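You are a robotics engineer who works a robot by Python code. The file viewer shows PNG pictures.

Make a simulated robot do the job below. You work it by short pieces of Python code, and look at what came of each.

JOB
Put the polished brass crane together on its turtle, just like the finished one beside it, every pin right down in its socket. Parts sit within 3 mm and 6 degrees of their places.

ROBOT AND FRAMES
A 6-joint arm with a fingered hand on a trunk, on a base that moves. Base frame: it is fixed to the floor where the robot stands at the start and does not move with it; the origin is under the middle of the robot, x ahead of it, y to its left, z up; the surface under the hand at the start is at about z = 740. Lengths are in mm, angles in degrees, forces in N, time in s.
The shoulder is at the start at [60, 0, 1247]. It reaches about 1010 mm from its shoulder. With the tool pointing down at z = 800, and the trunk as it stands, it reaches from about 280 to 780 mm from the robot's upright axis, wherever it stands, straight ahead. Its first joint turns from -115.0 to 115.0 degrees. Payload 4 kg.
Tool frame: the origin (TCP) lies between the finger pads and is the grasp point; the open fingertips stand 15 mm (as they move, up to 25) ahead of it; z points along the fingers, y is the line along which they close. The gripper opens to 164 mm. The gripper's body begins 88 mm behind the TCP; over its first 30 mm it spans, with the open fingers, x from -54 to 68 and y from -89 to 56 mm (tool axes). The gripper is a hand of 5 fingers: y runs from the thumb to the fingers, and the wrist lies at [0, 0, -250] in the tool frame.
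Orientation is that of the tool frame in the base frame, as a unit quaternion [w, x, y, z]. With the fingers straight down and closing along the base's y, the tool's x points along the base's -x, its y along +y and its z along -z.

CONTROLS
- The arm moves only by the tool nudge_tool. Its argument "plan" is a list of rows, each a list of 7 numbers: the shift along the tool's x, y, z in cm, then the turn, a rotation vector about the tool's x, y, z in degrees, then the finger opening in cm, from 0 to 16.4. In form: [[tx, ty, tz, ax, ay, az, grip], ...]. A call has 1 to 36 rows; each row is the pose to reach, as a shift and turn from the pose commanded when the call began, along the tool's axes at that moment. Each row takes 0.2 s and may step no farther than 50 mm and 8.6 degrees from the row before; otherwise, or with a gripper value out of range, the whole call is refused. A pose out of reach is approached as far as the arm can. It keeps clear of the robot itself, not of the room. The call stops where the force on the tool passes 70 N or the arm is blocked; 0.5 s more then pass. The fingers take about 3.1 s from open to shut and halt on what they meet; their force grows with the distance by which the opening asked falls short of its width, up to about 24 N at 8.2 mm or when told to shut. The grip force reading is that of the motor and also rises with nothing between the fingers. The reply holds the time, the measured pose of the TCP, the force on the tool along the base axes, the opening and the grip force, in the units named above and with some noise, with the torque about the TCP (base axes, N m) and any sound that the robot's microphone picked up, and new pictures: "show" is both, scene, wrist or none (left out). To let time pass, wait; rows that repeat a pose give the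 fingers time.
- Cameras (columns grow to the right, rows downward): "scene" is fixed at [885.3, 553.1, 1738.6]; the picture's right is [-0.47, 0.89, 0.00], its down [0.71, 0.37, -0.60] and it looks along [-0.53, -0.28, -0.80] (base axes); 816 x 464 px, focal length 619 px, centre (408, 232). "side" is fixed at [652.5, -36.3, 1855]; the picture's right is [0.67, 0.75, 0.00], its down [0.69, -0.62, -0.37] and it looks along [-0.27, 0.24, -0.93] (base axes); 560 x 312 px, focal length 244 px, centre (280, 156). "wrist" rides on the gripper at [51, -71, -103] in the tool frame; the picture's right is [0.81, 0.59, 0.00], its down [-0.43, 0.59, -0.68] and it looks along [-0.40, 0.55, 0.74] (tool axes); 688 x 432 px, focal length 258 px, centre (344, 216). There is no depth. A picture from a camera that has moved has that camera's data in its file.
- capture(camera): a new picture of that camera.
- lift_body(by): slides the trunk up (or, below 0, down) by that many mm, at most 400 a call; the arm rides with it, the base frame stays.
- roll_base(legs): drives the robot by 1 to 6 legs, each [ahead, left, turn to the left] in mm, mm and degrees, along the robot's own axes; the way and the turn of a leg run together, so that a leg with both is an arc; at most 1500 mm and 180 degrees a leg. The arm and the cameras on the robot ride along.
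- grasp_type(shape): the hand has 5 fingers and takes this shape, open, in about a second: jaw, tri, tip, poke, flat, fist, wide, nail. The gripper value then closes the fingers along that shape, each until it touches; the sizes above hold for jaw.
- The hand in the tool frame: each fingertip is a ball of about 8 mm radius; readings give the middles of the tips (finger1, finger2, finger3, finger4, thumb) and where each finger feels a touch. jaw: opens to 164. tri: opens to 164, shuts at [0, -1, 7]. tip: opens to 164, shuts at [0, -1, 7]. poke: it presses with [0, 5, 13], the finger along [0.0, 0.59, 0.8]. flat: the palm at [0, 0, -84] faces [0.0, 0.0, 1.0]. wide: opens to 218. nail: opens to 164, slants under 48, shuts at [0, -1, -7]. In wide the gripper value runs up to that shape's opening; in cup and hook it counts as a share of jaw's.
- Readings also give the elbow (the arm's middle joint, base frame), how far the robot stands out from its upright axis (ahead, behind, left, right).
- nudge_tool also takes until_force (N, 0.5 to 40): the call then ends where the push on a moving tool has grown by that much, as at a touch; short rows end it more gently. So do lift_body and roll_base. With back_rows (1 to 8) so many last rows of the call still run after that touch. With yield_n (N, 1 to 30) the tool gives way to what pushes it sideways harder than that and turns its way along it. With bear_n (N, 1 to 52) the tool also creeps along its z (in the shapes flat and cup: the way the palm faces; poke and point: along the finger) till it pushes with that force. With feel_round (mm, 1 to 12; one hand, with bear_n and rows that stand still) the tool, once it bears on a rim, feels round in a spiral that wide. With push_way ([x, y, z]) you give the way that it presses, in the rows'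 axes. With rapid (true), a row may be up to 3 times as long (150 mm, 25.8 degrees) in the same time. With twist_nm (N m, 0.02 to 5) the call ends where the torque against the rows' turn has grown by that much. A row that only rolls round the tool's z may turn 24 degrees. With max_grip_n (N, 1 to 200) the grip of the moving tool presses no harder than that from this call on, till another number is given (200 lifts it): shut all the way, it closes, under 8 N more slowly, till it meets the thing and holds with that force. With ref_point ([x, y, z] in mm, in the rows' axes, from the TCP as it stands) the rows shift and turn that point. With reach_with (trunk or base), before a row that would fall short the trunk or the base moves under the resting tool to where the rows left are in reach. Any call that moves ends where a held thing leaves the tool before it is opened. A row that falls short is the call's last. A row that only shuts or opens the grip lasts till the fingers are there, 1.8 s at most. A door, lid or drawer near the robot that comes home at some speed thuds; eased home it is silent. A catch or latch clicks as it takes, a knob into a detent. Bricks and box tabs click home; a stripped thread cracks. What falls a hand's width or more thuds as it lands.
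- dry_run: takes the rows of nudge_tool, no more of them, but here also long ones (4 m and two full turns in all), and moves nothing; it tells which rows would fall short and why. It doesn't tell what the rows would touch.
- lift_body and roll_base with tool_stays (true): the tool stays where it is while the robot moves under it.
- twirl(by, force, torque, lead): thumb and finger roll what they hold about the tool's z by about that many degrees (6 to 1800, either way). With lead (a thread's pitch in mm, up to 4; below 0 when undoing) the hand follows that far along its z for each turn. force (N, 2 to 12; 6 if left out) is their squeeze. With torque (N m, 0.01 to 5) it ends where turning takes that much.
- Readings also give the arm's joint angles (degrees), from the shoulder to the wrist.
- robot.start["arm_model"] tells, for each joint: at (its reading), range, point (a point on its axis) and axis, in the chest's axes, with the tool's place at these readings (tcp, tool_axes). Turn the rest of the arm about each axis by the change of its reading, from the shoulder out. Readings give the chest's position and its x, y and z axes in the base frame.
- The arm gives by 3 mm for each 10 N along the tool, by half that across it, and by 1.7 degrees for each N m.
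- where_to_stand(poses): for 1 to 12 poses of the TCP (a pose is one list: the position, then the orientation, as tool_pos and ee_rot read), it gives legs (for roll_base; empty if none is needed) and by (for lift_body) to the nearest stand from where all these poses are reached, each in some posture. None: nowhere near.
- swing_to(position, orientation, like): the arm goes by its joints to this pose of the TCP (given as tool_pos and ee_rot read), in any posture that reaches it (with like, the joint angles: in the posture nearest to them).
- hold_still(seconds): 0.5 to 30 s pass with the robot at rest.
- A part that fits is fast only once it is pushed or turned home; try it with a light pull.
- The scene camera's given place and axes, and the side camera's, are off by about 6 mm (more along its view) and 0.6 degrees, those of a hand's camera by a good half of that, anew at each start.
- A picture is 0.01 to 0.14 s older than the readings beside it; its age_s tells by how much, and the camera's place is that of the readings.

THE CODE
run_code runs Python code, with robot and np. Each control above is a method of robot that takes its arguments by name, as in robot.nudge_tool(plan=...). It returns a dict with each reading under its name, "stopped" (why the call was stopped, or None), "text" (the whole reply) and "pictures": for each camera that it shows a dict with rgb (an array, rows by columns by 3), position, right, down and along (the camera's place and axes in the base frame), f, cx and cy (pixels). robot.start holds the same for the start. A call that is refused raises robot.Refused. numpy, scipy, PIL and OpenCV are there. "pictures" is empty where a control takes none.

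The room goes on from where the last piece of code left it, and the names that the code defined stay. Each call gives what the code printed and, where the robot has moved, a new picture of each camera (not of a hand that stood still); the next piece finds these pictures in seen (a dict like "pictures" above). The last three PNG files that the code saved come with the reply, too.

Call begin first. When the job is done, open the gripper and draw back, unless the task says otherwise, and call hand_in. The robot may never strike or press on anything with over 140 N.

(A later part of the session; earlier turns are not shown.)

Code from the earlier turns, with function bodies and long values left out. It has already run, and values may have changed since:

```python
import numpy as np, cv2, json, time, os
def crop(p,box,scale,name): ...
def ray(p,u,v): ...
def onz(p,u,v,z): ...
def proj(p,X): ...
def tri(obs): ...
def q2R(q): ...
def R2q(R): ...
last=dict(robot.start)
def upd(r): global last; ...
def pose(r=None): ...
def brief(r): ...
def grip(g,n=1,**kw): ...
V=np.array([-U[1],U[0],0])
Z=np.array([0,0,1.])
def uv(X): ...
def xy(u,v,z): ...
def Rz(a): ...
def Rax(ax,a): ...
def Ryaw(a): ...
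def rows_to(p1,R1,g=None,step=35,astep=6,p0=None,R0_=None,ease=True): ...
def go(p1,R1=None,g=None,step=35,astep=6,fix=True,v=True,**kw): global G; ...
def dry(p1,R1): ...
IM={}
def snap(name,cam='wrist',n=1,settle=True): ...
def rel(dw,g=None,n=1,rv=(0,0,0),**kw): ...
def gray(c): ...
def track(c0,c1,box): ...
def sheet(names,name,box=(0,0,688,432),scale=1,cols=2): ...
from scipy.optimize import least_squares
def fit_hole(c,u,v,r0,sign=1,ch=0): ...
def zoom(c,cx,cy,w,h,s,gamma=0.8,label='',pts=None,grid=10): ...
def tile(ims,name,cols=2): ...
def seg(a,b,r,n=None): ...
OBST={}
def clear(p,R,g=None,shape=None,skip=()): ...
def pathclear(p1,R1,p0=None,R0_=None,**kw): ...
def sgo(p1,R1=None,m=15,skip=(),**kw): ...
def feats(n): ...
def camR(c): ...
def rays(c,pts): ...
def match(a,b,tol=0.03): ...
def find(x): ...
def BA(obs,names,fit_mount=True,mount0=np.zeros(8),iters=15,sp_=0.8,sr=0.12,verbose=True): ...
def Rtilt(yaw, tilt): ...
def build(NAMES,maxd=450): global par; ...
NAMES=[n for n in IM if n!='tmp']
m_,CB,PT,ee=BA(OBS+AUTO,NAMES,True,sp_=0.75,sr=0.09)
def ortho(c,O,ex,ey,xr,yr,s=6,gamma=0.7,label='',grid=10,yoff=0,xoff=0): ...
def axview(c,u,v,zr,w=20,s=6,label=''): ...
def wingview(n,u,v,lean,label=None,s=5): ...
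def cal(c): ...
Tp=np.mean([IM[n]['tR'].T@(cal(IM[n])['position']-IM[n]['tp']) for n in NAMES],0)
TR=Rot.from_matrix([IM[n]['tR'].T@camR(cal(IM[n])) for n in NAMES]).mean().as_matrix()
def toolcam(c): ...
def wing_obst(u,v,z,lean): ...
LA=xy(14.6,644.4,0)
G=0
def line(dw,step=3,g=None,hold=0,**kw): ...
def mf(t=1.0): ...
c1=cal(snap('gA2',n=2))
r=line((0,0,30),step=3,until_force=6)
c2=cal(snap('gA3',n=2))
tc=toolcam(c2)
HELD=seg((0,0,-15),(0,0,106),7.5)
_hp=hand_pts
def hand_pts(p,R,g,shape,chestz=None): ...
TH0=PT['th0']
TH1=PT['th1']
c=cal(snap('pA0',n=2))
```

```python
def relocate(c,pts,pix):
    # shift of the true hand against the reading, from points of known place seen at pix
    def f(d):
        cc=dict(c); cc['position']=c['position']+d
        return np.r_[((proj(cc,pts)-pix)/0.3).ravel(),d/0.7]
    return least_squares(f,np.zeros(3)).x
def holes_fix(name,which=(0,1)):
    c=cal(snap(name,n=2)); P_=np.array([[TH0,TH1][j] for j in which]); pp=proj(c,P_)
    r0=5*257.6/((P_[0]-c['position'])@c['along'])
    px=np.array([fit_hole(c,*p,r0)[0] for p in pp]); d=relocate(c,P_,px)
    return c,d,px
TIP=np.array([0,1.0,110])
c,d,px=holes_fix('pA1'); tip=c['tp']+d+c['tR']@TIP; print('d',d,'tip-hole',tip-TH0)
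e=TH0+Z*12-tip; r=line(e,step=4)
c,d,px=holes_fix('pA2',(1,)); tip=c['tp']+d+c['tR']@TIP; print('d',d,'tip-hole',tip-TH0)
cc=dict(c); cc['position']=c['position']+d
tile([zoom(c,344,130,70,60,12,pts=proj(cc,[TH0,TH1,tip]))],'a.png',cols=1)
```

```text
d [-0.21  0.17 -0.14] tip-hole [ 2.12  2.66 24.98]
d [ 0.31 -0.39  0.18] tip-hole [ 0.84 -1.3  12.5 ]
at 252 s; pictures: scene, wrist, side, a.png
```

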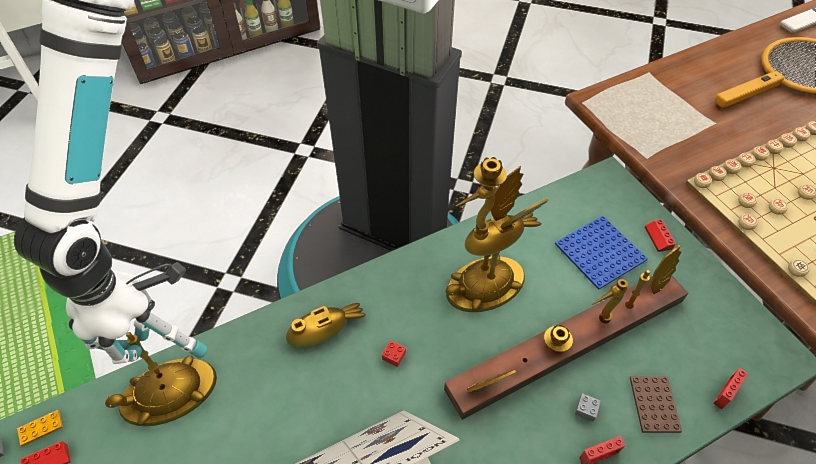

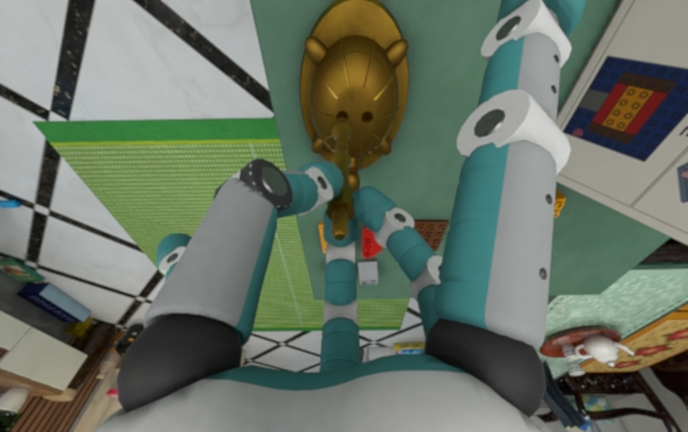

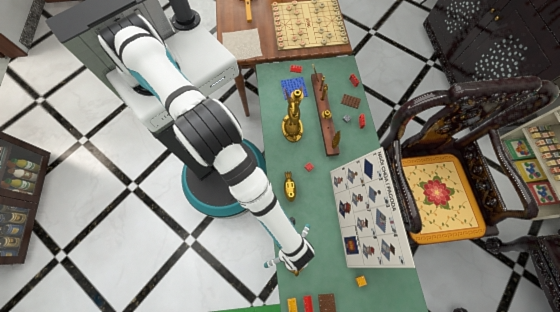

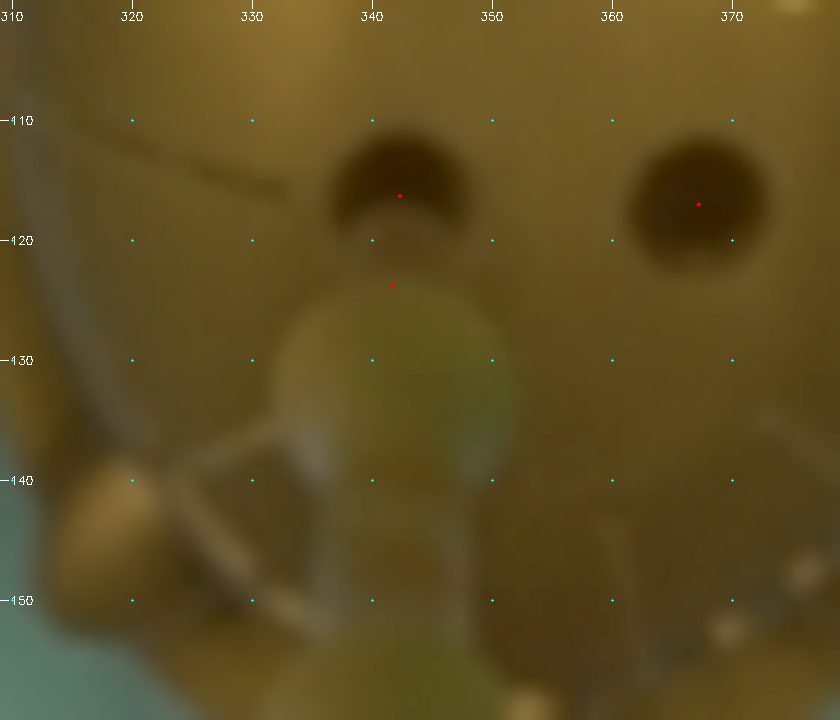

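```python
r=line((-0.6,0.9,-3),step=2,until_force=3); brief(r)
r=line((0,0,-14),step=1.5,until_force=2.5); brief(r); print(mf())
c,d,px=holes_fix('pA3',(1,)); tip=c['tp']+d+c['tR']@TIP; print('d',d,'tip-hole',tip-TH0)
cc=dict(c); cc['position']=c['position']+d
tile([zoom(c,344,135,70,70,12,pts=proj(cc,[TH0,TH1,tip]))],'a.png',cols=1)
```

```text
t 252.5 pos [689.6, -5.7, 903.0] q [0.001, 0.708, 0.706, 0.002] F [-0.4, 0.1, -0.5] T [0.01, 0.0, 0.01] gap 10.1 gf 13.9 stop None
t 254.9 pos [687.8, -5.8, 888.0] q [0.0, 0.708, 0.706, 0.001] F [-0.5, -0.7, -0.9] T [0.02, 0.0, 0.03] gap 10.1 gf 14.5 stop None
[-0.21  0.07 -1.04]
d [0.53 0.23 0.18] tip-hole [-0.54  1.02 -4.7 ]
at 256 s; pictures: scene, wrist, side, a.png
```

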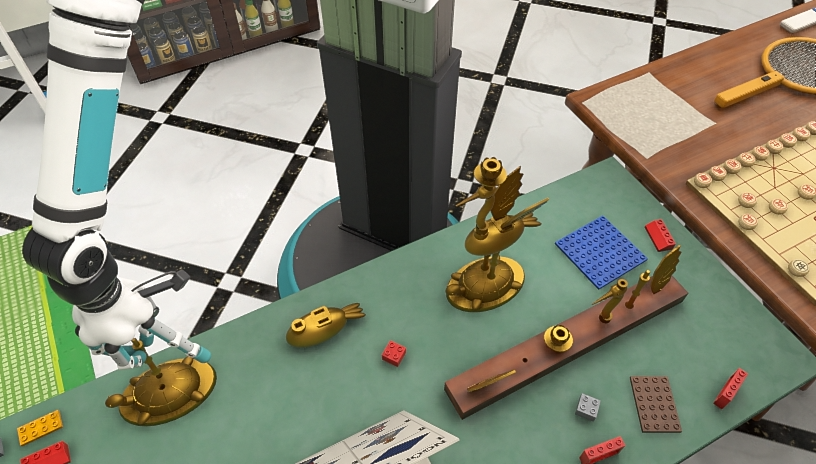

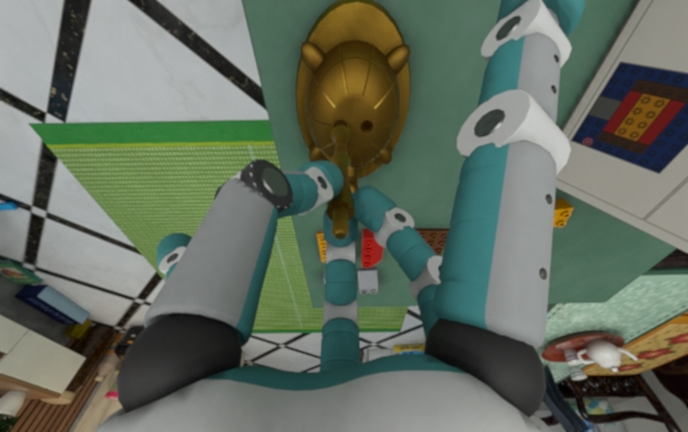

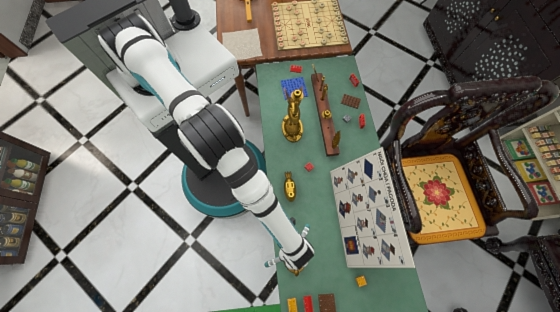

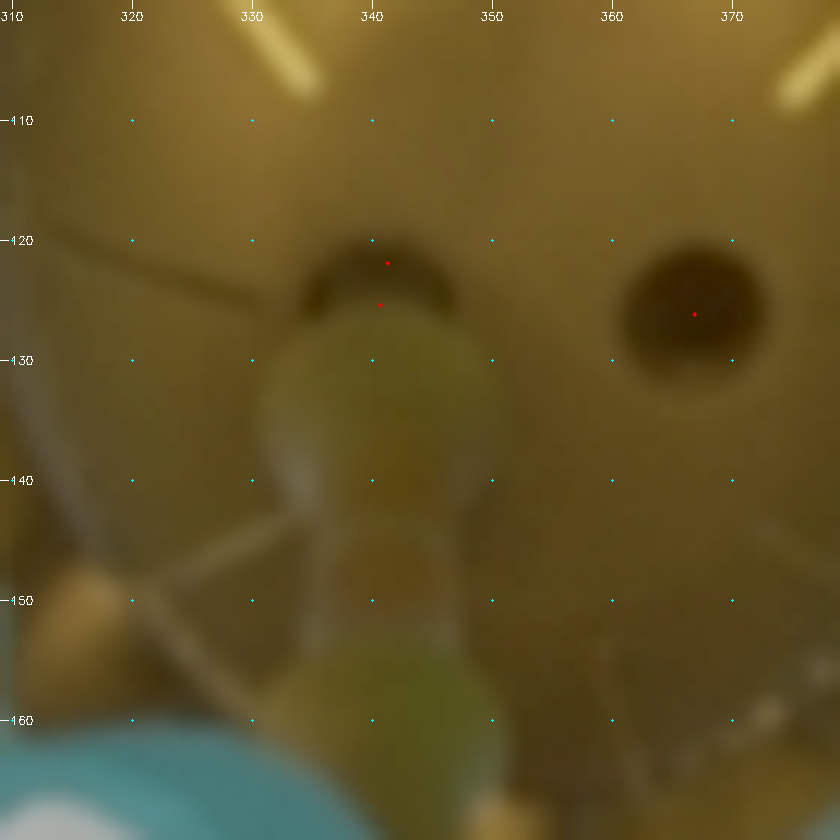

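```python
r=line((0.4,-0.8,-18),step=1.5,until_force=4); brief(r); print(mf())
c,d,px=holes_fix('pA4',(1,)); tip=c['tp']+d+c['tR']@TIP; print('d',d,'tcp-hole',c['tp']+d-TH0, 'tip-hole',tip-TH0)
cc=dict(c); cc['position']=c['position']+d
tile([zoom(c,344,180,90,140,7,pts=proj(cc,[TH1]+[TH0+Z*(z-772) for z in (775,817,868,886)]))],'a.png',cols=1)
```

```text
t 259.3 pos [688.6, -7.1, 869.9] q [0.001, 0.708, 0.706, 0.002] F [0.2, -0.2, 0.0] T [-0.02, -0.01, -0.01] gap 10.8 gf 13.9 stop None
[ 0.12 -0.09 -0.12]
d [-0.64  0.62 -0.41] tcp-hole [-2.48 -0.14 86.51] tip-hole [ -1.01   0.01 -23.48]
at 261 s; pictures: scene, wrist, side, a.png
```

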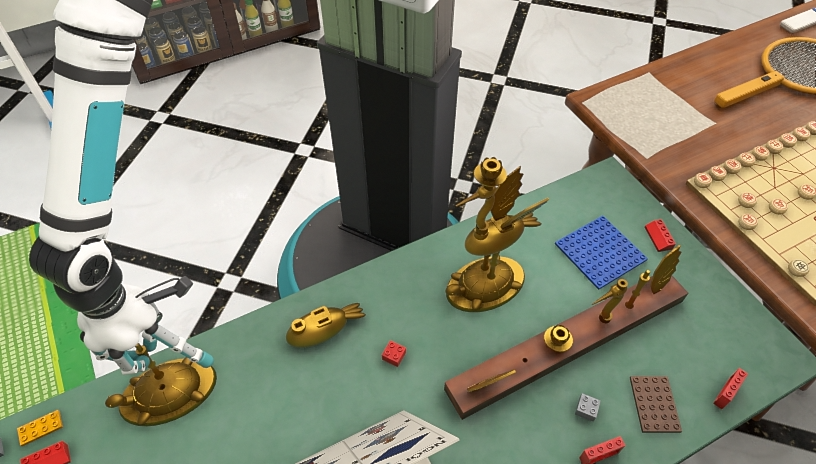

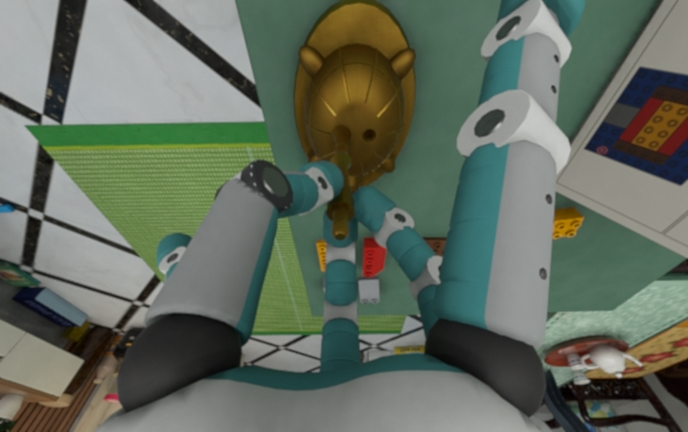

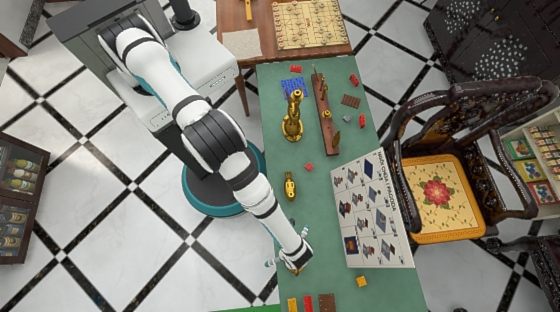

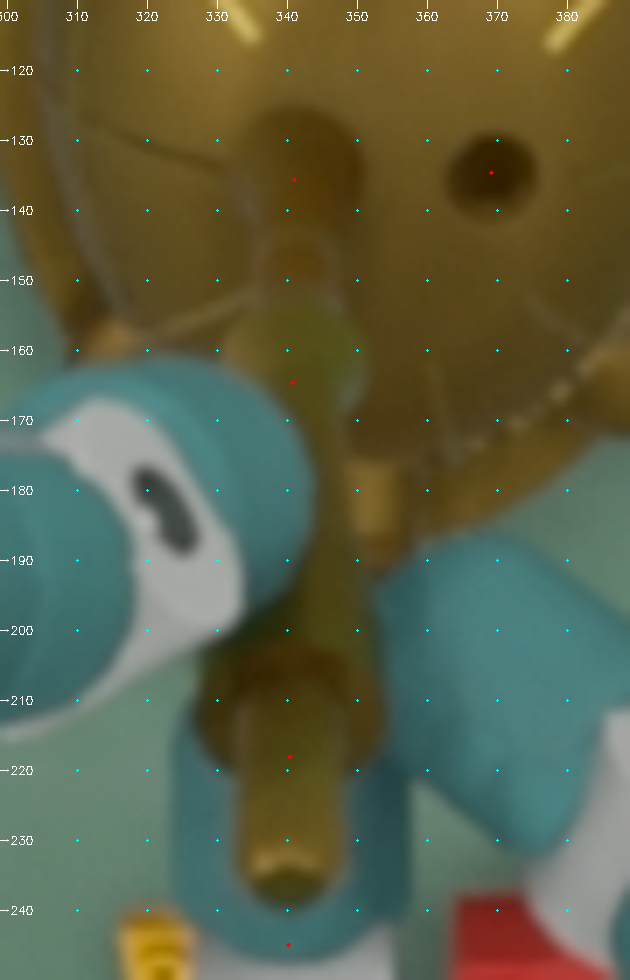

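```python
r=line((0.5,0,-5),step=0.7,until_force=4); brief(r); print(mf())
c,d,px=holes_fix('pA5',(1,)); print('d',d,'tcp-hole',c['tp']+d-TH0)
cc=dict(c); cc['position']=c['position']+d
tile([zoom(c,344,180,90,140,7,pts=proj(cc,[TH1]+[TH0+Z*(z-777) for z in (775,817,868,886)]))],'a.png',cols=1)
```

```text
STOP: stopped in row 4: the force on the tool changed by as much as was asked; the commanded pose now lies on the row's line, as far along as the tool got
t 262.1 pos [689.1, -7.3, 869.8] q [0.001, 0.708, 0.706, 0.002] F [0.4, -0.1, -0.1] T [-0.01, 0.04, 0.0] gap 11.1 gf 13.9 stop stopped in row 4: the force on the tool changed by as much as was asked; the commanded pose now lies on the row's line, as far along as the tool got
[0.16 0.08 0.35]
d [-0.69  0.6  -0.42] tcp-hole [-2.02 -0.36 86.4 ]
at 264 s; pictures: scene, wrist, side, a.png
```

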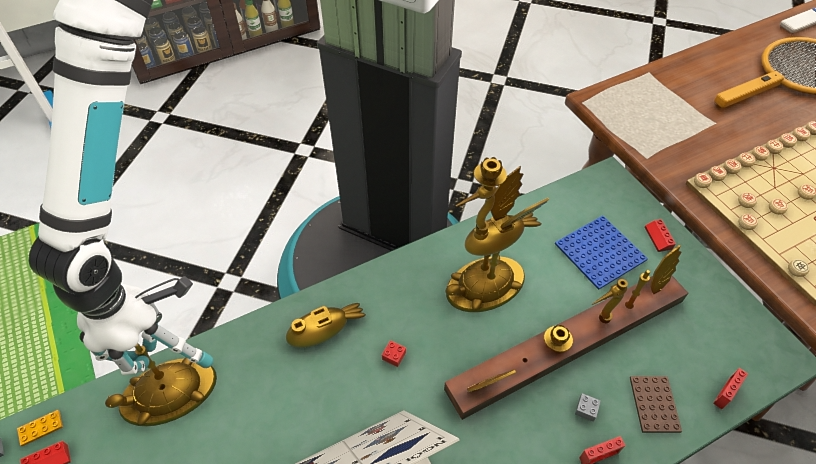

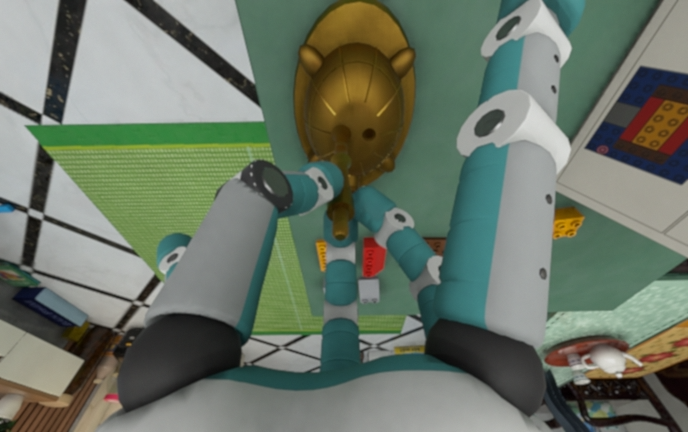

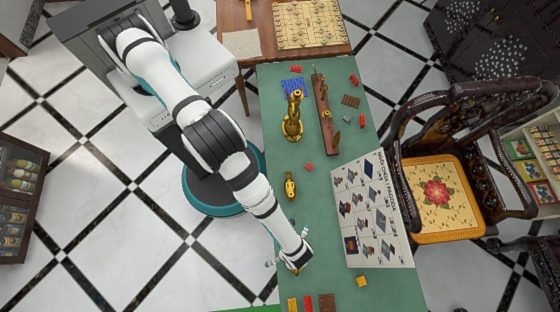

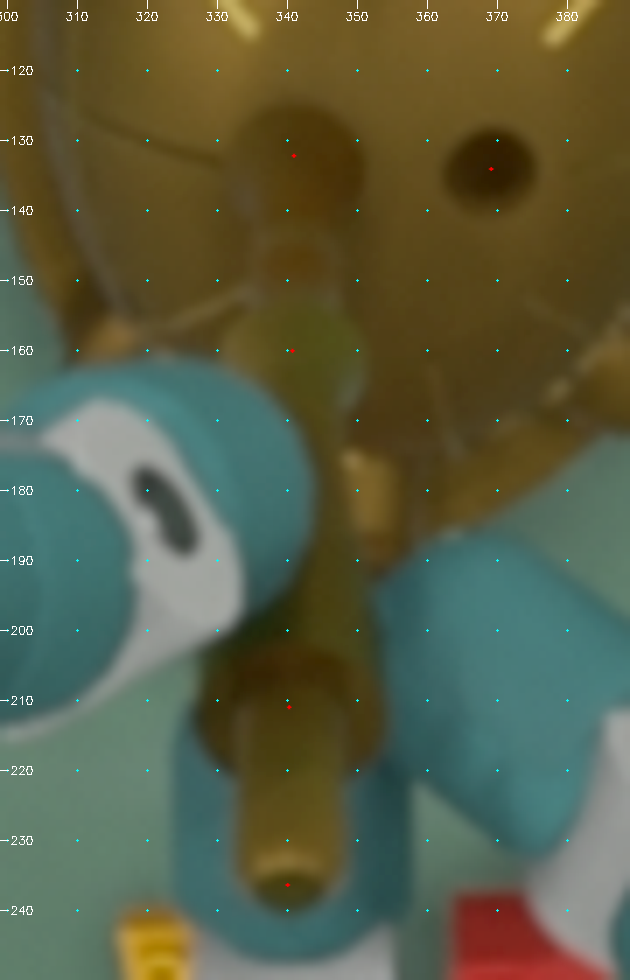

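```python
G=16; grip(16,2); G=36; grip(36,2); HELD=None
r=line((0,0,60),step=6); brief(r)
c0=cal(snap('vA0',n=2))
sgo(TH0+Z*130-V*45,Ryaw(0),astep=8); c1=cal(snap('vA1',n=2))
u0,v0,_=uv(TH0)
tile([axview(c,u0,v0,(765,905)) for c in (c0,c1)]+[axview(CB[n],-19.5,480,(765,905)) for n in ('r2','r4','q8')],'a.png',cols=5)
```

```text
t 269.0 pos [688.8, -6.5, 929.3] q [0.001, 0.708, 0.706, 0.002] F [0.2, 0.1, 0.4] T [-0.03, 0.02, -0.02] gap 35.9 gf 0.1 stop None
at uv [570.46 344.9  915.3 ] err [ 0.51 -0.26  2.22] ang 0.36 F [0.0, -0.8, -0.4] gap 35.9 J [4.2, 70.3, 0.0, 75.7, -0.1, 33.8, -94.4]
at 273 s; pictures: scene, wrist, side, a.png
```

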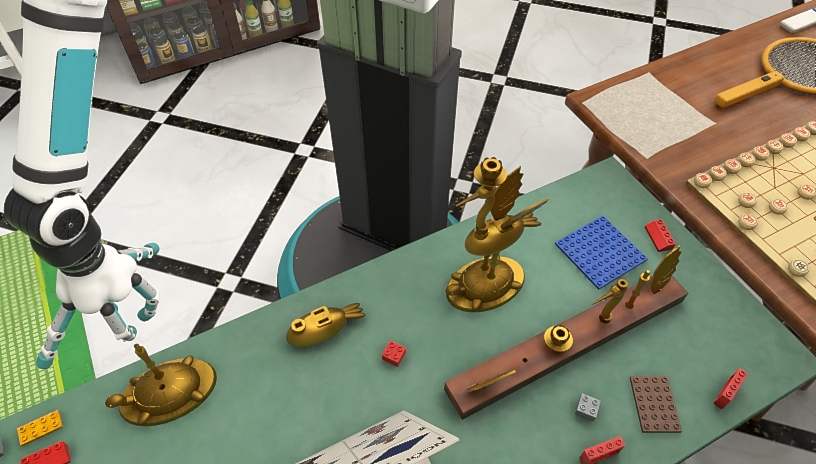

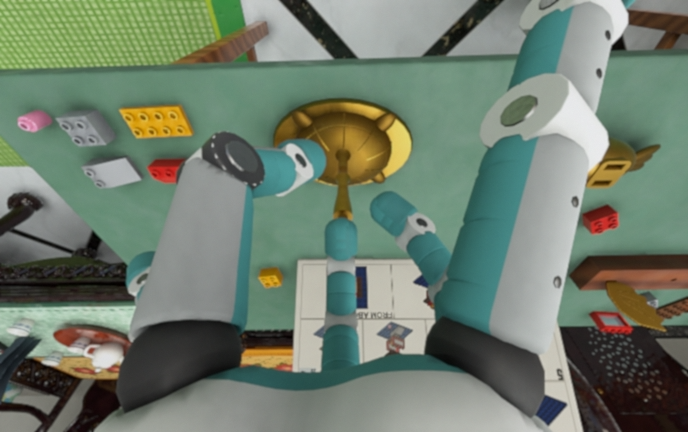

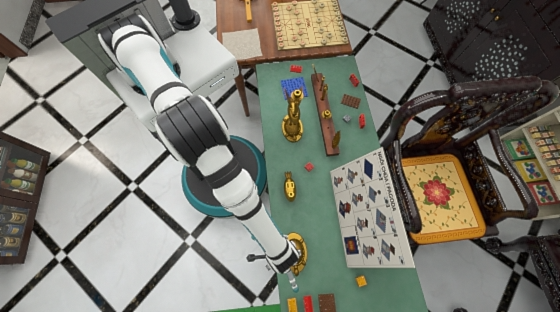

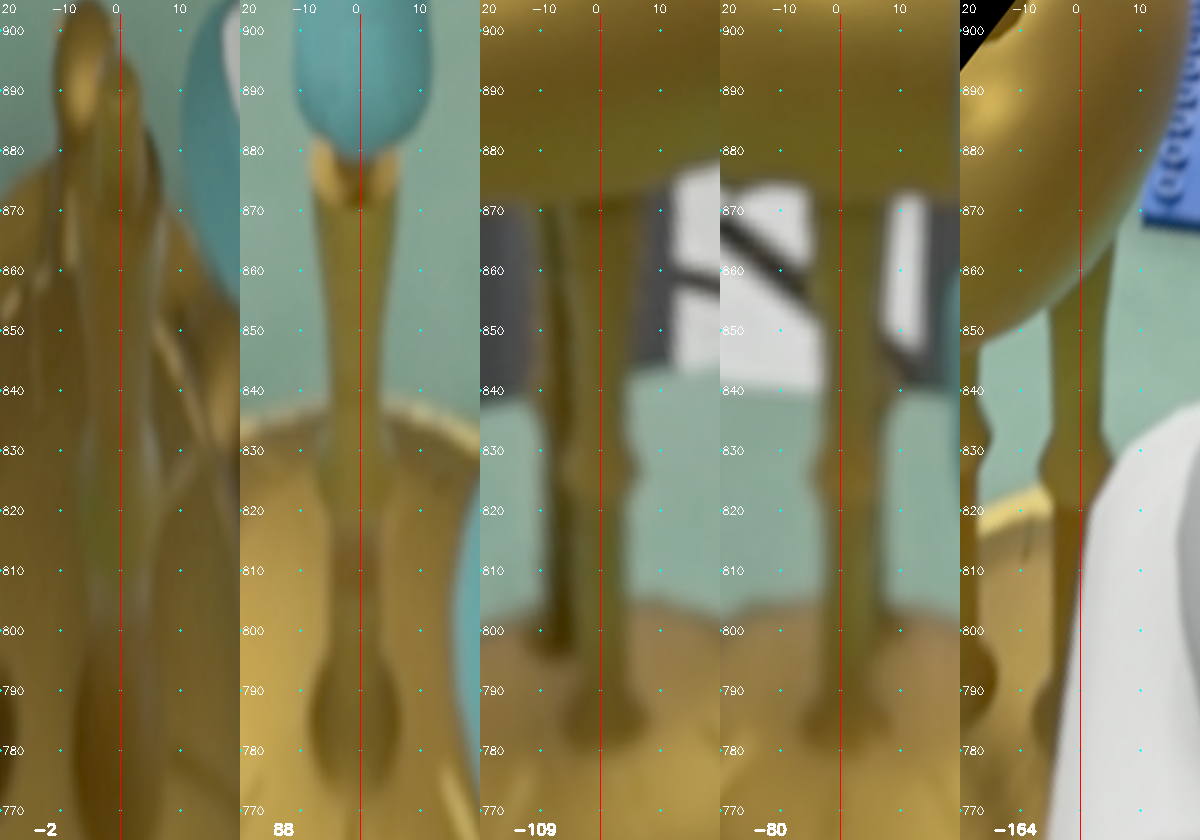

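```python
OBST['leg0']=seg(TH0,TH0+Z*104,7.5)
OBST['turtle']=np.vstack([seg(xy(555,401,745),xy(590,401,745),38),seg(xy(630,398,778),xy(645,398,780),12)])
LB=xy(-210.2,643,0)
for yaw in range(-170,100,15): 
    c=clear(LB+Z*865,Ryaw(yaw),32,'tri'); print(yaw,{k:c[k] for k in ('ref','neck','wingB','cup')})
```

```text
-170 {'ref': 124, 'neck': -6, 'wingB': 26, 'cup': 117}
-155 {'ref': 124, 'neck': -7, 'wingB': 49, 'cup': 117}
-140 {'ref': 123, 'neck': 0, 'wingB': 45, 'cup': 119}
-125 {'ref': 124, 'neck': 9, 'wingB': 42, 'cup': 122}
-110 {'ref': 106, 'neck': 0, 'wingB': 41, 'cup': 119}
-95 {'ref': 80, 'neck': -7, 'wingB': 42, 'cup': 117}
-80 {'ref': 63, 'neck': -6, 'wingB': 44, 'cup': 117}
-65 {'ref': 61, 'neck': 1, 'wingB': 47, 'cup': 112}
-50 {'ref': 76, 'neck': 11, 'wingB': 23, 'cup': 89}
-35 {'ref': 101, 'neck': 21, 'wingB': 16, 'cup': 70}
-20 {'ref': 124, 'neck': -1, 'wingB': 35, 'cup': 60}
-5 {'ref': 118, 'neck': 12, 'wingB': 47, 'cup': 64}
10 {'ref': 94, 'neck': 15, 'wingB': 44, 'cup': 79}
25 {'ref': 76, 'neck': 6, 'wingB': 41, 'cup': 101}
40 {'ref': 67, 'neck': -4, 'wingB': 41, 'cup': 118}
55 {'ref': 71, 'neck': -8, 'wingB': 42, 'cup': 117}
70 {'ref': 60, 'neck': -4, 'wingB': 45, 'cup': 118}
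85 {'ref': 65, 'neck': 5, 'wingB': 43, 'cup': 103}
at 273 s; pictures: none, as the robot has not moved
```

```python
OBST['neck']=np.vstack([seg(xy(-155,643,772),xy(-150,643,805),10),seg(xy(-150,643,805),xy(-163,643,845),8),seg(xy(-163,643,845),xy(-159,643,871),8),seg(xy(-159,643,871),xy(-148,643,871),11),seg(xy(-155,643,871),xy(-155,643,884),9),seg(xy(-145,643,872),xy(-100,643,867),4)])
G=32; sgo(TH0+Z*230-V*20,Ryaw(10),g=32,m=5)
sgo(xy(260,580,1140),m=30); sgo(xy(60,660,1140),m=25); sgo(xy(-210,643,1130),m=25)
sgo(LB+Z*920,m=10)
sgo(LB+Z*865,Ryaw(10),m=5,step=12,until_force=4)
c=cal(snap('gB',n=2)); brief(last); print(clear(*pose()))
pts=proj(c,[LB+Z*z for z in (775,817,868,886)]); print(c['tR'].T@(LB+Z*858-c['tp']))
tile([zoom(c,344,170,150,160,6,pts=pts)],'a.png',cols=1)
```

```text
at uv [ 569.95  370.63 1013.8 ] err [0.51 0.64 0.72] ang 0.02 F [0.1, -0.2, -0.4] gap 30.5 J [2.2, 59.2, 0.0, 79.9, 0.2, 40.8, -102.3]
at uv [ 259.74  579.03 1139.  ] err [-0.77 -0.65 -1.  ] ang 0.00 F [0.1, 0.1, 0.4] gap 30.5 J [-33.8, 40.7, 0.0, 92.5, 0.1, 46.6, -66.3]
at uv [  60.86  660.5  1138.7 ] err [ 0.99 -0.09 -1.3 ] ang 0.00 F [-0.1, -0.2, 0.1] gap 30.5 J [-54.1, 46.2, 0.0, 82.3, 0.0, 51.3, -46.0]
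at uv [-210.56  641.98 1132.  ] err [-1.04 -0.51  2.  ] ang 0.11 F [-0.5, 0.1, 0.3] gap 30.5 J [-78.2, 52.1, 0.0, 72.7, 0.0, 54.9, -21.8]
at uv [-211.83  644.51  919.5 ] err [-0.47  2.17 -0.5 ] ang 0.00 F [-0.1, 1.0, -0.1] gap 30.5 J [-78.3, 76.7, 0.0, 60.0, 0.0, 43.0, -21.7]
at uv [-211.07  642.72  866.2 ] err [-0.87  0.27  1.2 ] ang 0.12 F [-0.6, 0.6, 0.0] gap 30.5 J [-78.2, 84.9, 0.0, 52.6, 0.0, 42.3, -21.8]
t 288.8 pos [194.5, 647.8, 866.3] q [0.001, -0.087, 0.996, 0.0] F [0.4, 0.6, 0.0] T [0.01, 0.01, -0.02] gap 30.5 gf 0.1 stop None
{'ref': 95, 'card': 327, 'legB': 7, 'neck': 16, 'cup': 80, 'wingA': 166, 'wingB': 44, 'rack': 77, 'body': 428, 'leg0': 724, 'turtle': 688, 'table': 109}
[-0.91 -0.34  8.3 ]
at 289 s; pictures: scene, wrist, side, a.png
```

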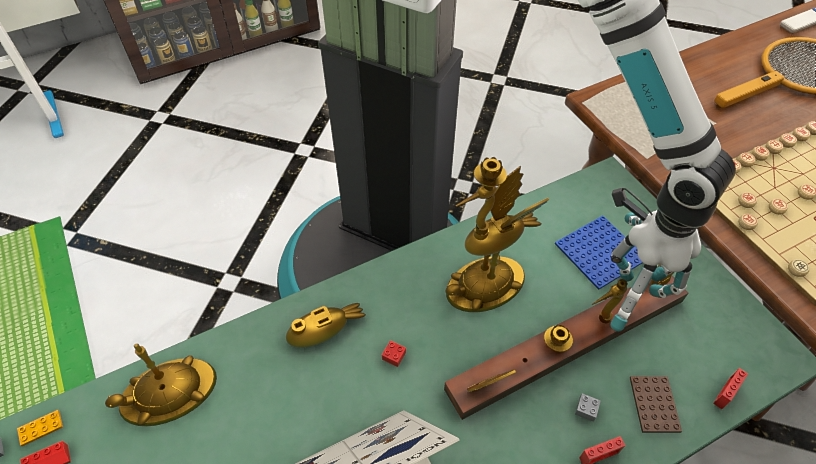

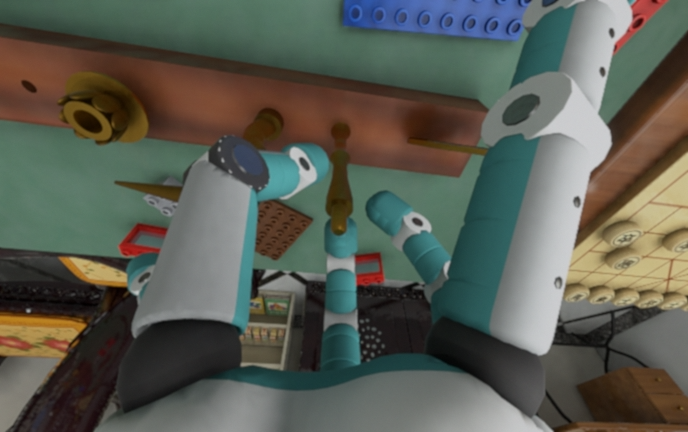

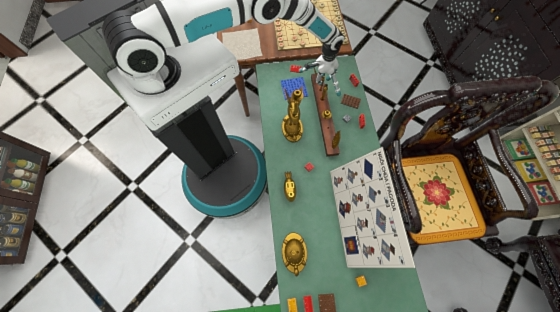

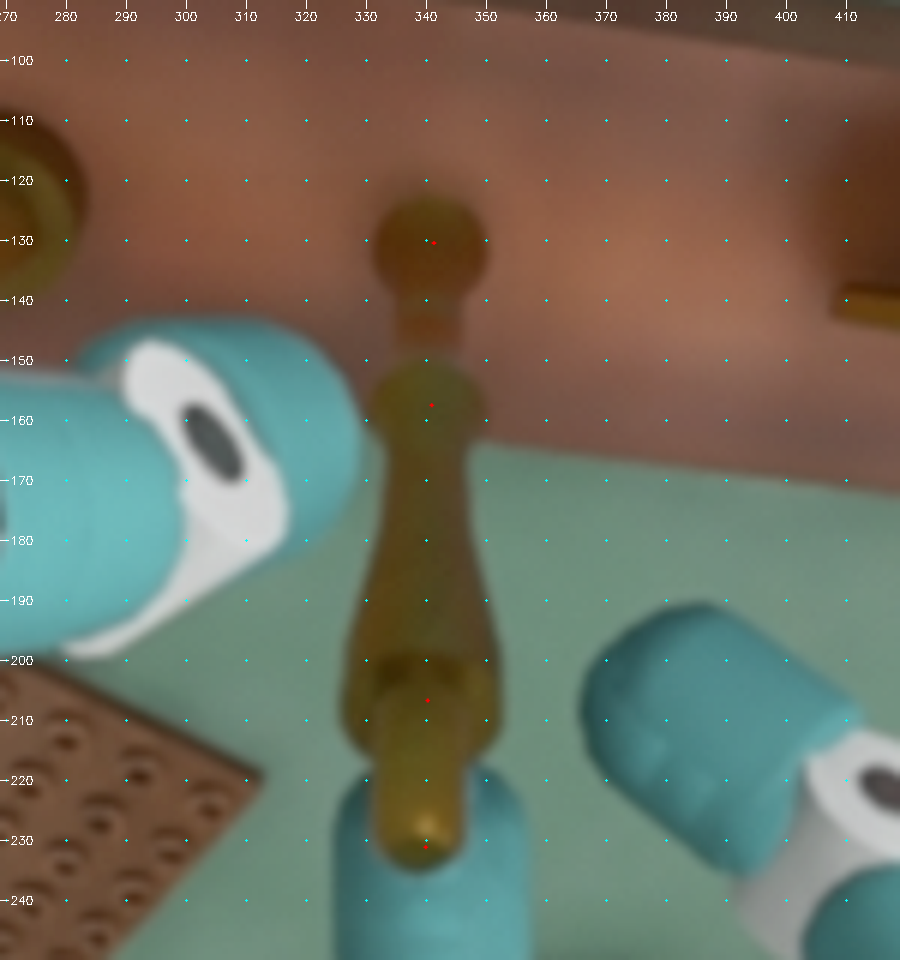

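```python
R=pose()[1]; r=line(R@np.array([-0.5,-1.3,1.0]),step=2)
r=grip(22,2); G=0; r=grip(0,3,max_grip_n=14); brief(r); print(r.get('touch'))
c0=cal(snap('gB1',n=2))
r=line((0,0,12),step=2,until_force=6); brief(r)
if not r['stopped']:
    r=line((0,0,33),step=3,until_force=6); brief(r); print(mf(1))
c2=cal(snap('gB3',n=2))
tile([zoom(c0,344,175,90,140,7),zoom(c2,344,175,90,140,7)],'a.png',cols=2)
```

```text
t 291.9 pos [195.5, 645.3, 864.2] q [0.001, -0.087, 0.996, 0.0] F [0.4, 0.4, -0.5] T [0.02, 0.02, -0.01] gap 20.8 gf 14.2 stop None
[None, [5.1, 7.2, 4.0], [-3.9, 5.0, 3.6], None, [1.0, -6.9, 2.4]]
t 294.1 pos [196.3, 644.2, 876.3] q [0.001, -0.087, 0.996, 0.0] F [-0.2, 0.5, -1.2] T [0.05, 0.0, 0.01] gap 20.1 gf 14.3 stop None
t 296.7 pos [196.0, 644.6, 909.3] q [0.001, -0.087, 0.996, 0.0] F [0.8, 0.7, -1.2] T [-0.02, 0.01, 0.03] gap 20.1 gf 13.7 stop None
[ 0.01 -0.12 -1.07]
at 298 s; pictures: scene, wrist, side, a.png
```

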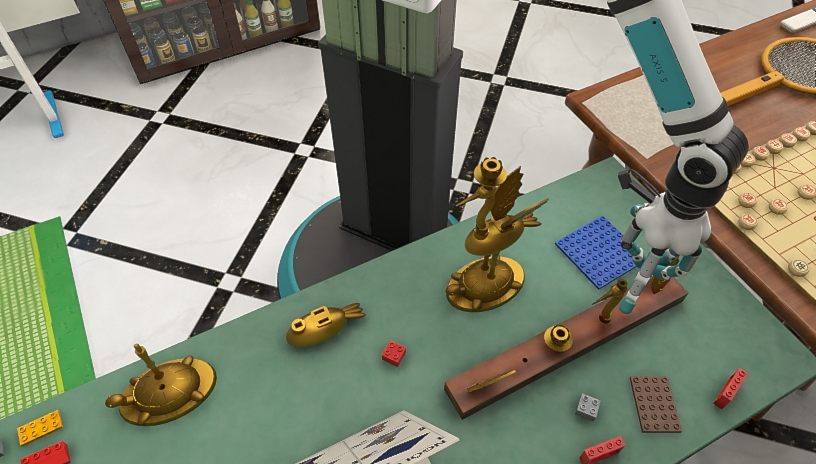

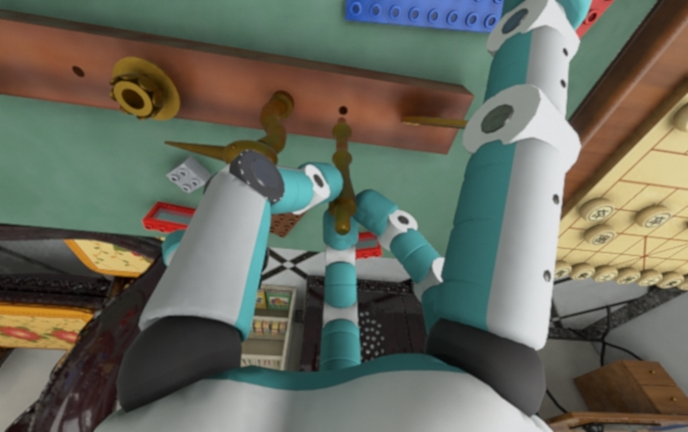

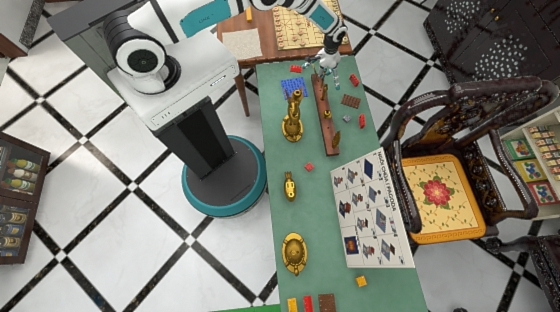

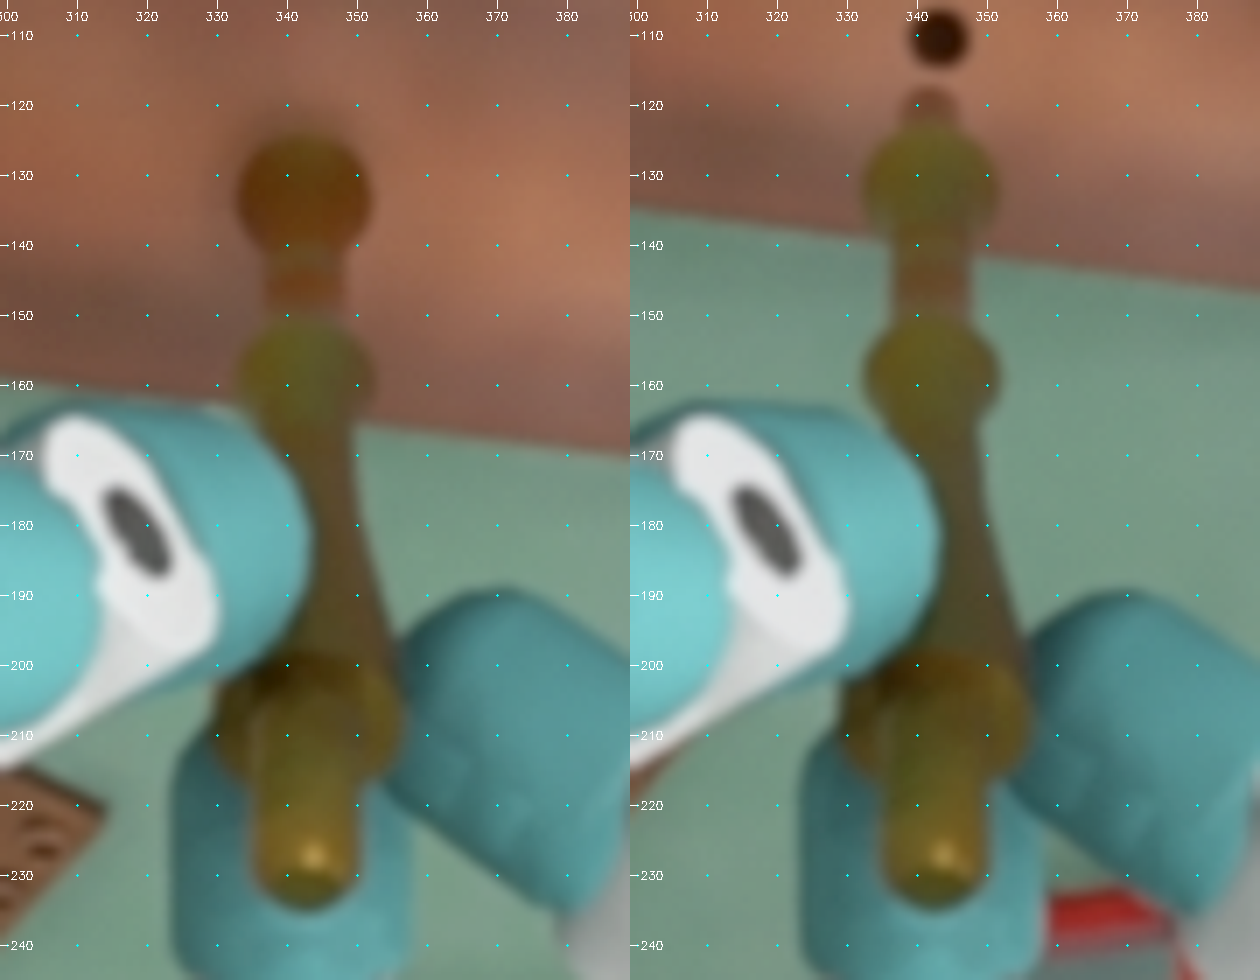

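```python
tc=toolcam(c2)
A_=[onz(tc,341.9,131.9,89.8),onz(tc,342.1,158.8,47.8),onz(tc,342.4,207.7,-3.2)]; print(A_)
del OBST['legB']
for yaw in range(-130,-50,10): print(yaw,clear(TH1+Z*87,Ryaw(yaw),14,'tri')['leg0'],clear(TH1+Z*87,Ryaw(yaw),30,'tri')['leg0'])
HELD=seg((0,0,-15),(0,0,110),7.5)
sgo(LB+Z*1130,step=22,m=8)
sgo(xy(60,660,1140),step=25,m=25)
sgo(xy(260,580,1130),Ryaw(-20),step=25,astep=5,m=30)
sgo(xy(500,440,1060),Ryaw(-100),step=25,astep=5,m=30)
```

```text
[array([ 0.38,  0.64, 89.8 ]), array([ 0.82,  0.55, 47.8 ]), array([ 1.45,  0.25, -3.2 ])]
-130 0 2
-120 3 6
-110 5 9
-100 3 6
-90 0 2
-80 -3 -1
-70 -6 -5
-60 -9 -9
at uv [-209.55  644.39 1131.5 ] err [1.33 0.77 1.5 ] ang 0.38 F [-0.1, -0.4, -1.6] gap 19.5 J [-77.9, 52.5, 0.0, 72.2, 0.4, 55.3, -22.4]
at uv [  62.    660.44 1138.2 ] err [ 1.89 -0.79 -1.8 ] ang 0.43 F [-0.2, -0.1, -1.2] gap 19.4 J [-53.8, 46.3, 0.0, 82.4, 0.2, 51.2, -46.3]
at uv [ 258.35  580.49 1131.2 ] err [-1.07  1.35  1.2 ] ang 0.50 F [-0.6, -1.7, -1.1] gap 19.4 J [-34.1, 41.7, 0.0, 92.2, -0.4, 46.3, -35.8]
at uv [ 500.66  438.49 1057.3 ] err [-0.32 -1.62 -2.7 ] ang 0.26 F [0.0, 0.2, -1.3] gap 20.0 J [-6.7, 52.1, 0.0, 85.8, 0.6, 41.9, 16.2]
at 312 s; pictures: scene, wrist, side
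```

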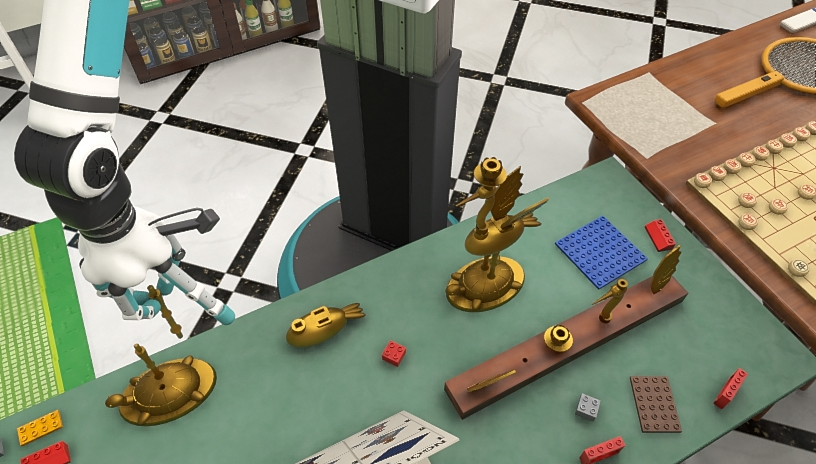

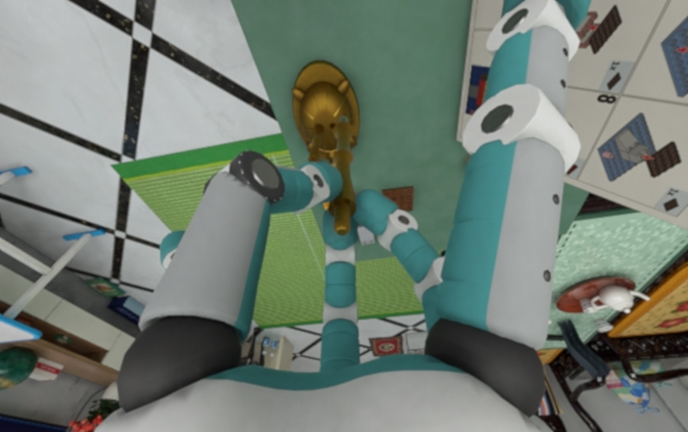

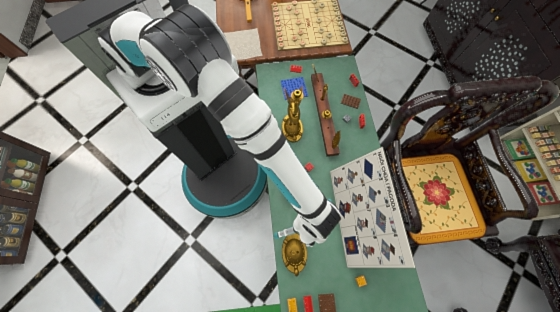

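```python
sgo(TH1+V*30+Z*200,Ryaw(-110),step=20,m=10)
sgo(TH1+V*20+Z*142,step=12,m=10)
TIP=np.array([0.2,0.7,115])
sgo(TH1+Z*140-pose()[1]@[TIP[0],TIP[1],0],step=5,m=4)
c,d,px=holes_fix('pB1',(1,)); tip=c['tp']+d+c['tR']@TIP; print('d',d,'tip-hole',tip-TH1)
cc=dict(c); cc['position']=c['position']+d
tile([zoom(c,334,170,110,150,7,pts=proj(cc,[TH0,TH1,tip]+[c['tp']+d+c['tR']@a for a in A_]))],'a.png',cols=1)
```

```text
at uv [572.44 441.87 983.1 ] err [ 1.11 -0.79 -0.13] ang 0.33 F [1.2, -0.7, -1.8] gap 19.7 J [-2.9, 68.4, 0.0, 66.1, 0.4, 45.3, 22.6]
at uv [570.23 431.06 927.2 ] err [-1.17 -0.19  1.97] ang 0.16 F [-0.8, -0.3, -1.1] gap 19.7 J [-2.3, 75.0, 0.0, 62.7, 0.4, 42.0, 22.0]
at uv [569.96 410.99 922.2 ] err [-0.7  -0.14 -1.03] ang 0.23 F [-0.5, -0.2, -0.8] gap 19.7 J [-0.9, 73.8, 0.0, 66.1, 0.4, 39.8, 20.5]
d [-0.11  0.15 -0.07] tip-hole [-0.38  0.6  23.9 ]
at 318 s; pictures: scene, wrist, side, a.png
```

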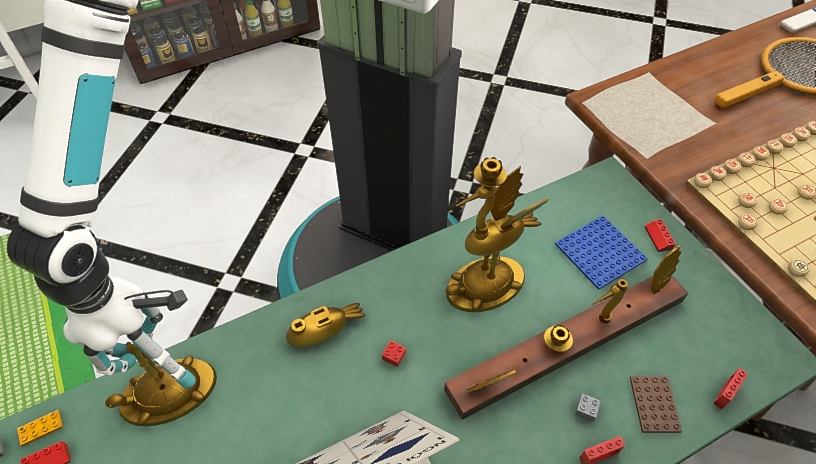

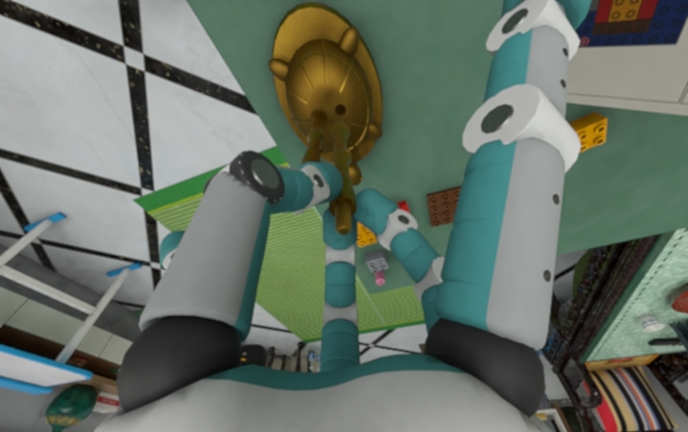

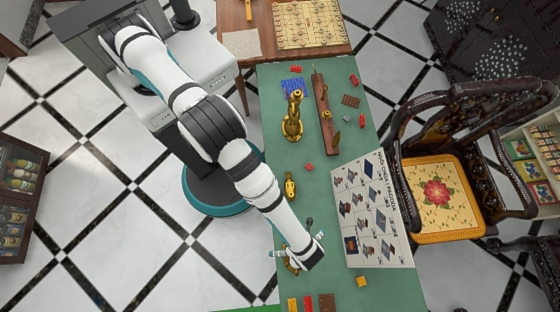

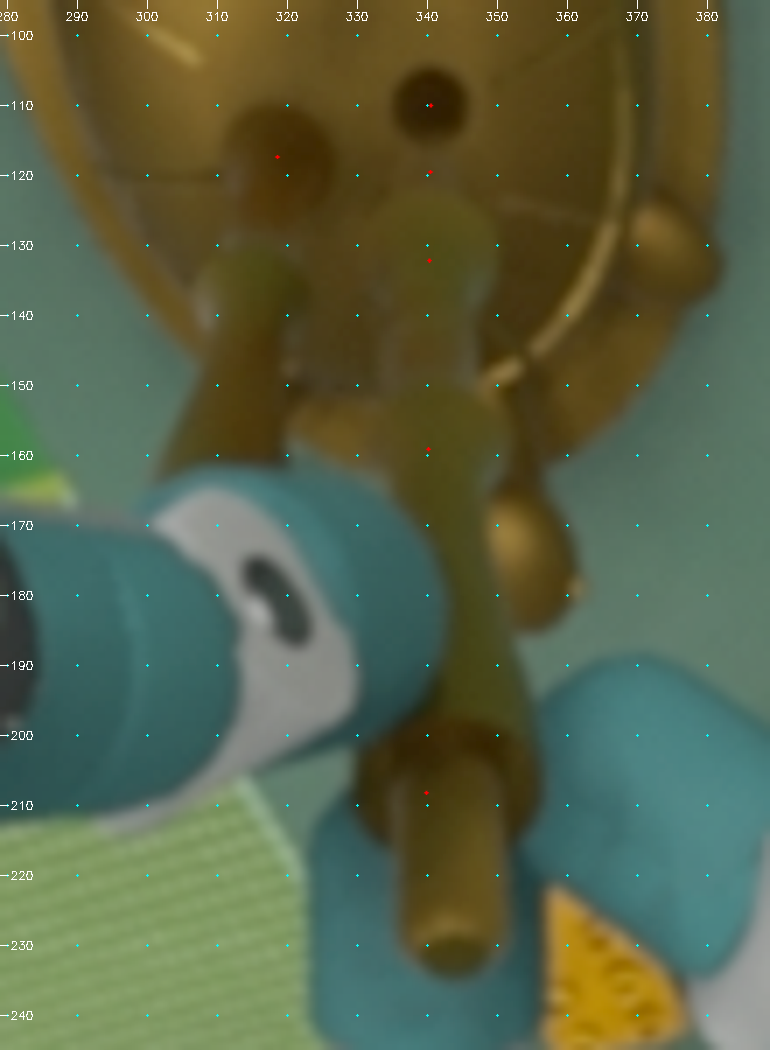

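```python
dev=np.array([IM[n]['tR'].T@(cal(IM[n])['position']-IM[n]['tp'])-Tp for n in NAMES]); print(dev.std(0),dev[:6])
print(c['tR'].T@(c['position']-c['tp'])-Tp)
tc=toolcam(c)
fl=onz(tc,340.7,131.2,89.8); co=onz(tc,343.2,207.5,-3.2); tipt=fl+(fl-co)*25/93; print(fl,co,tipt)
def true_tool(c,d=0):
    R=camR(c)@TR.T; return c['position']+d-R@Tp,R
p,R=true_tool(c,d); print(p-c['tp'],'tip-hole',p+R@tipt-TH1)
```

```text
[1.02 0.95 0.84] [[-1.62  0.74  0.1 ]
 [ 0.08  0.25  0.41]
 [-2.05 -1.21 -1.8 ]
 [-0.   -1.25  0.74]
 [-0.27  1.1   0.13]
 [ 1.66 -0.12 -0.01]]
[1.35 0.63 0.2 ]
[-0.04 -0.39 89.8 ] [ 1.88  0.39 -3.2 ] [ -0.55  -0.6  114.8 ]
[ 0.89  1.06 -0.19] tip-hole [-0.88  1.13 23.98]
at 318 s; pictures: none, as the robot has not moved
```

```python
r=line((0.8,-1.0,-13),step=2,until_force=3); brief(r)
c=cal(snap('pB2',n=2))
p,R=true_tool(c); print('tip-hole',p+R@tipt-TH1)
tile([zoom(c,338,125,60,50,14,pts=proj(c,[TH0,TH1,p+R@tipt,p+R@fl]))],'a.png',cols=1)
```

```text
t 319.6 pos [704.0, 11.9, 908.2] q [-0.001, 0.819, 0.574, 0.002] F [-0.4, -0.7, -1.2] T [0.0, 0.02, 0.0] gap 20.2 gf 13.5 stop None
tip-hole [-0.43  0.15 11.55]
at 320 s; pictures: scene, wrist, side, a.png
```

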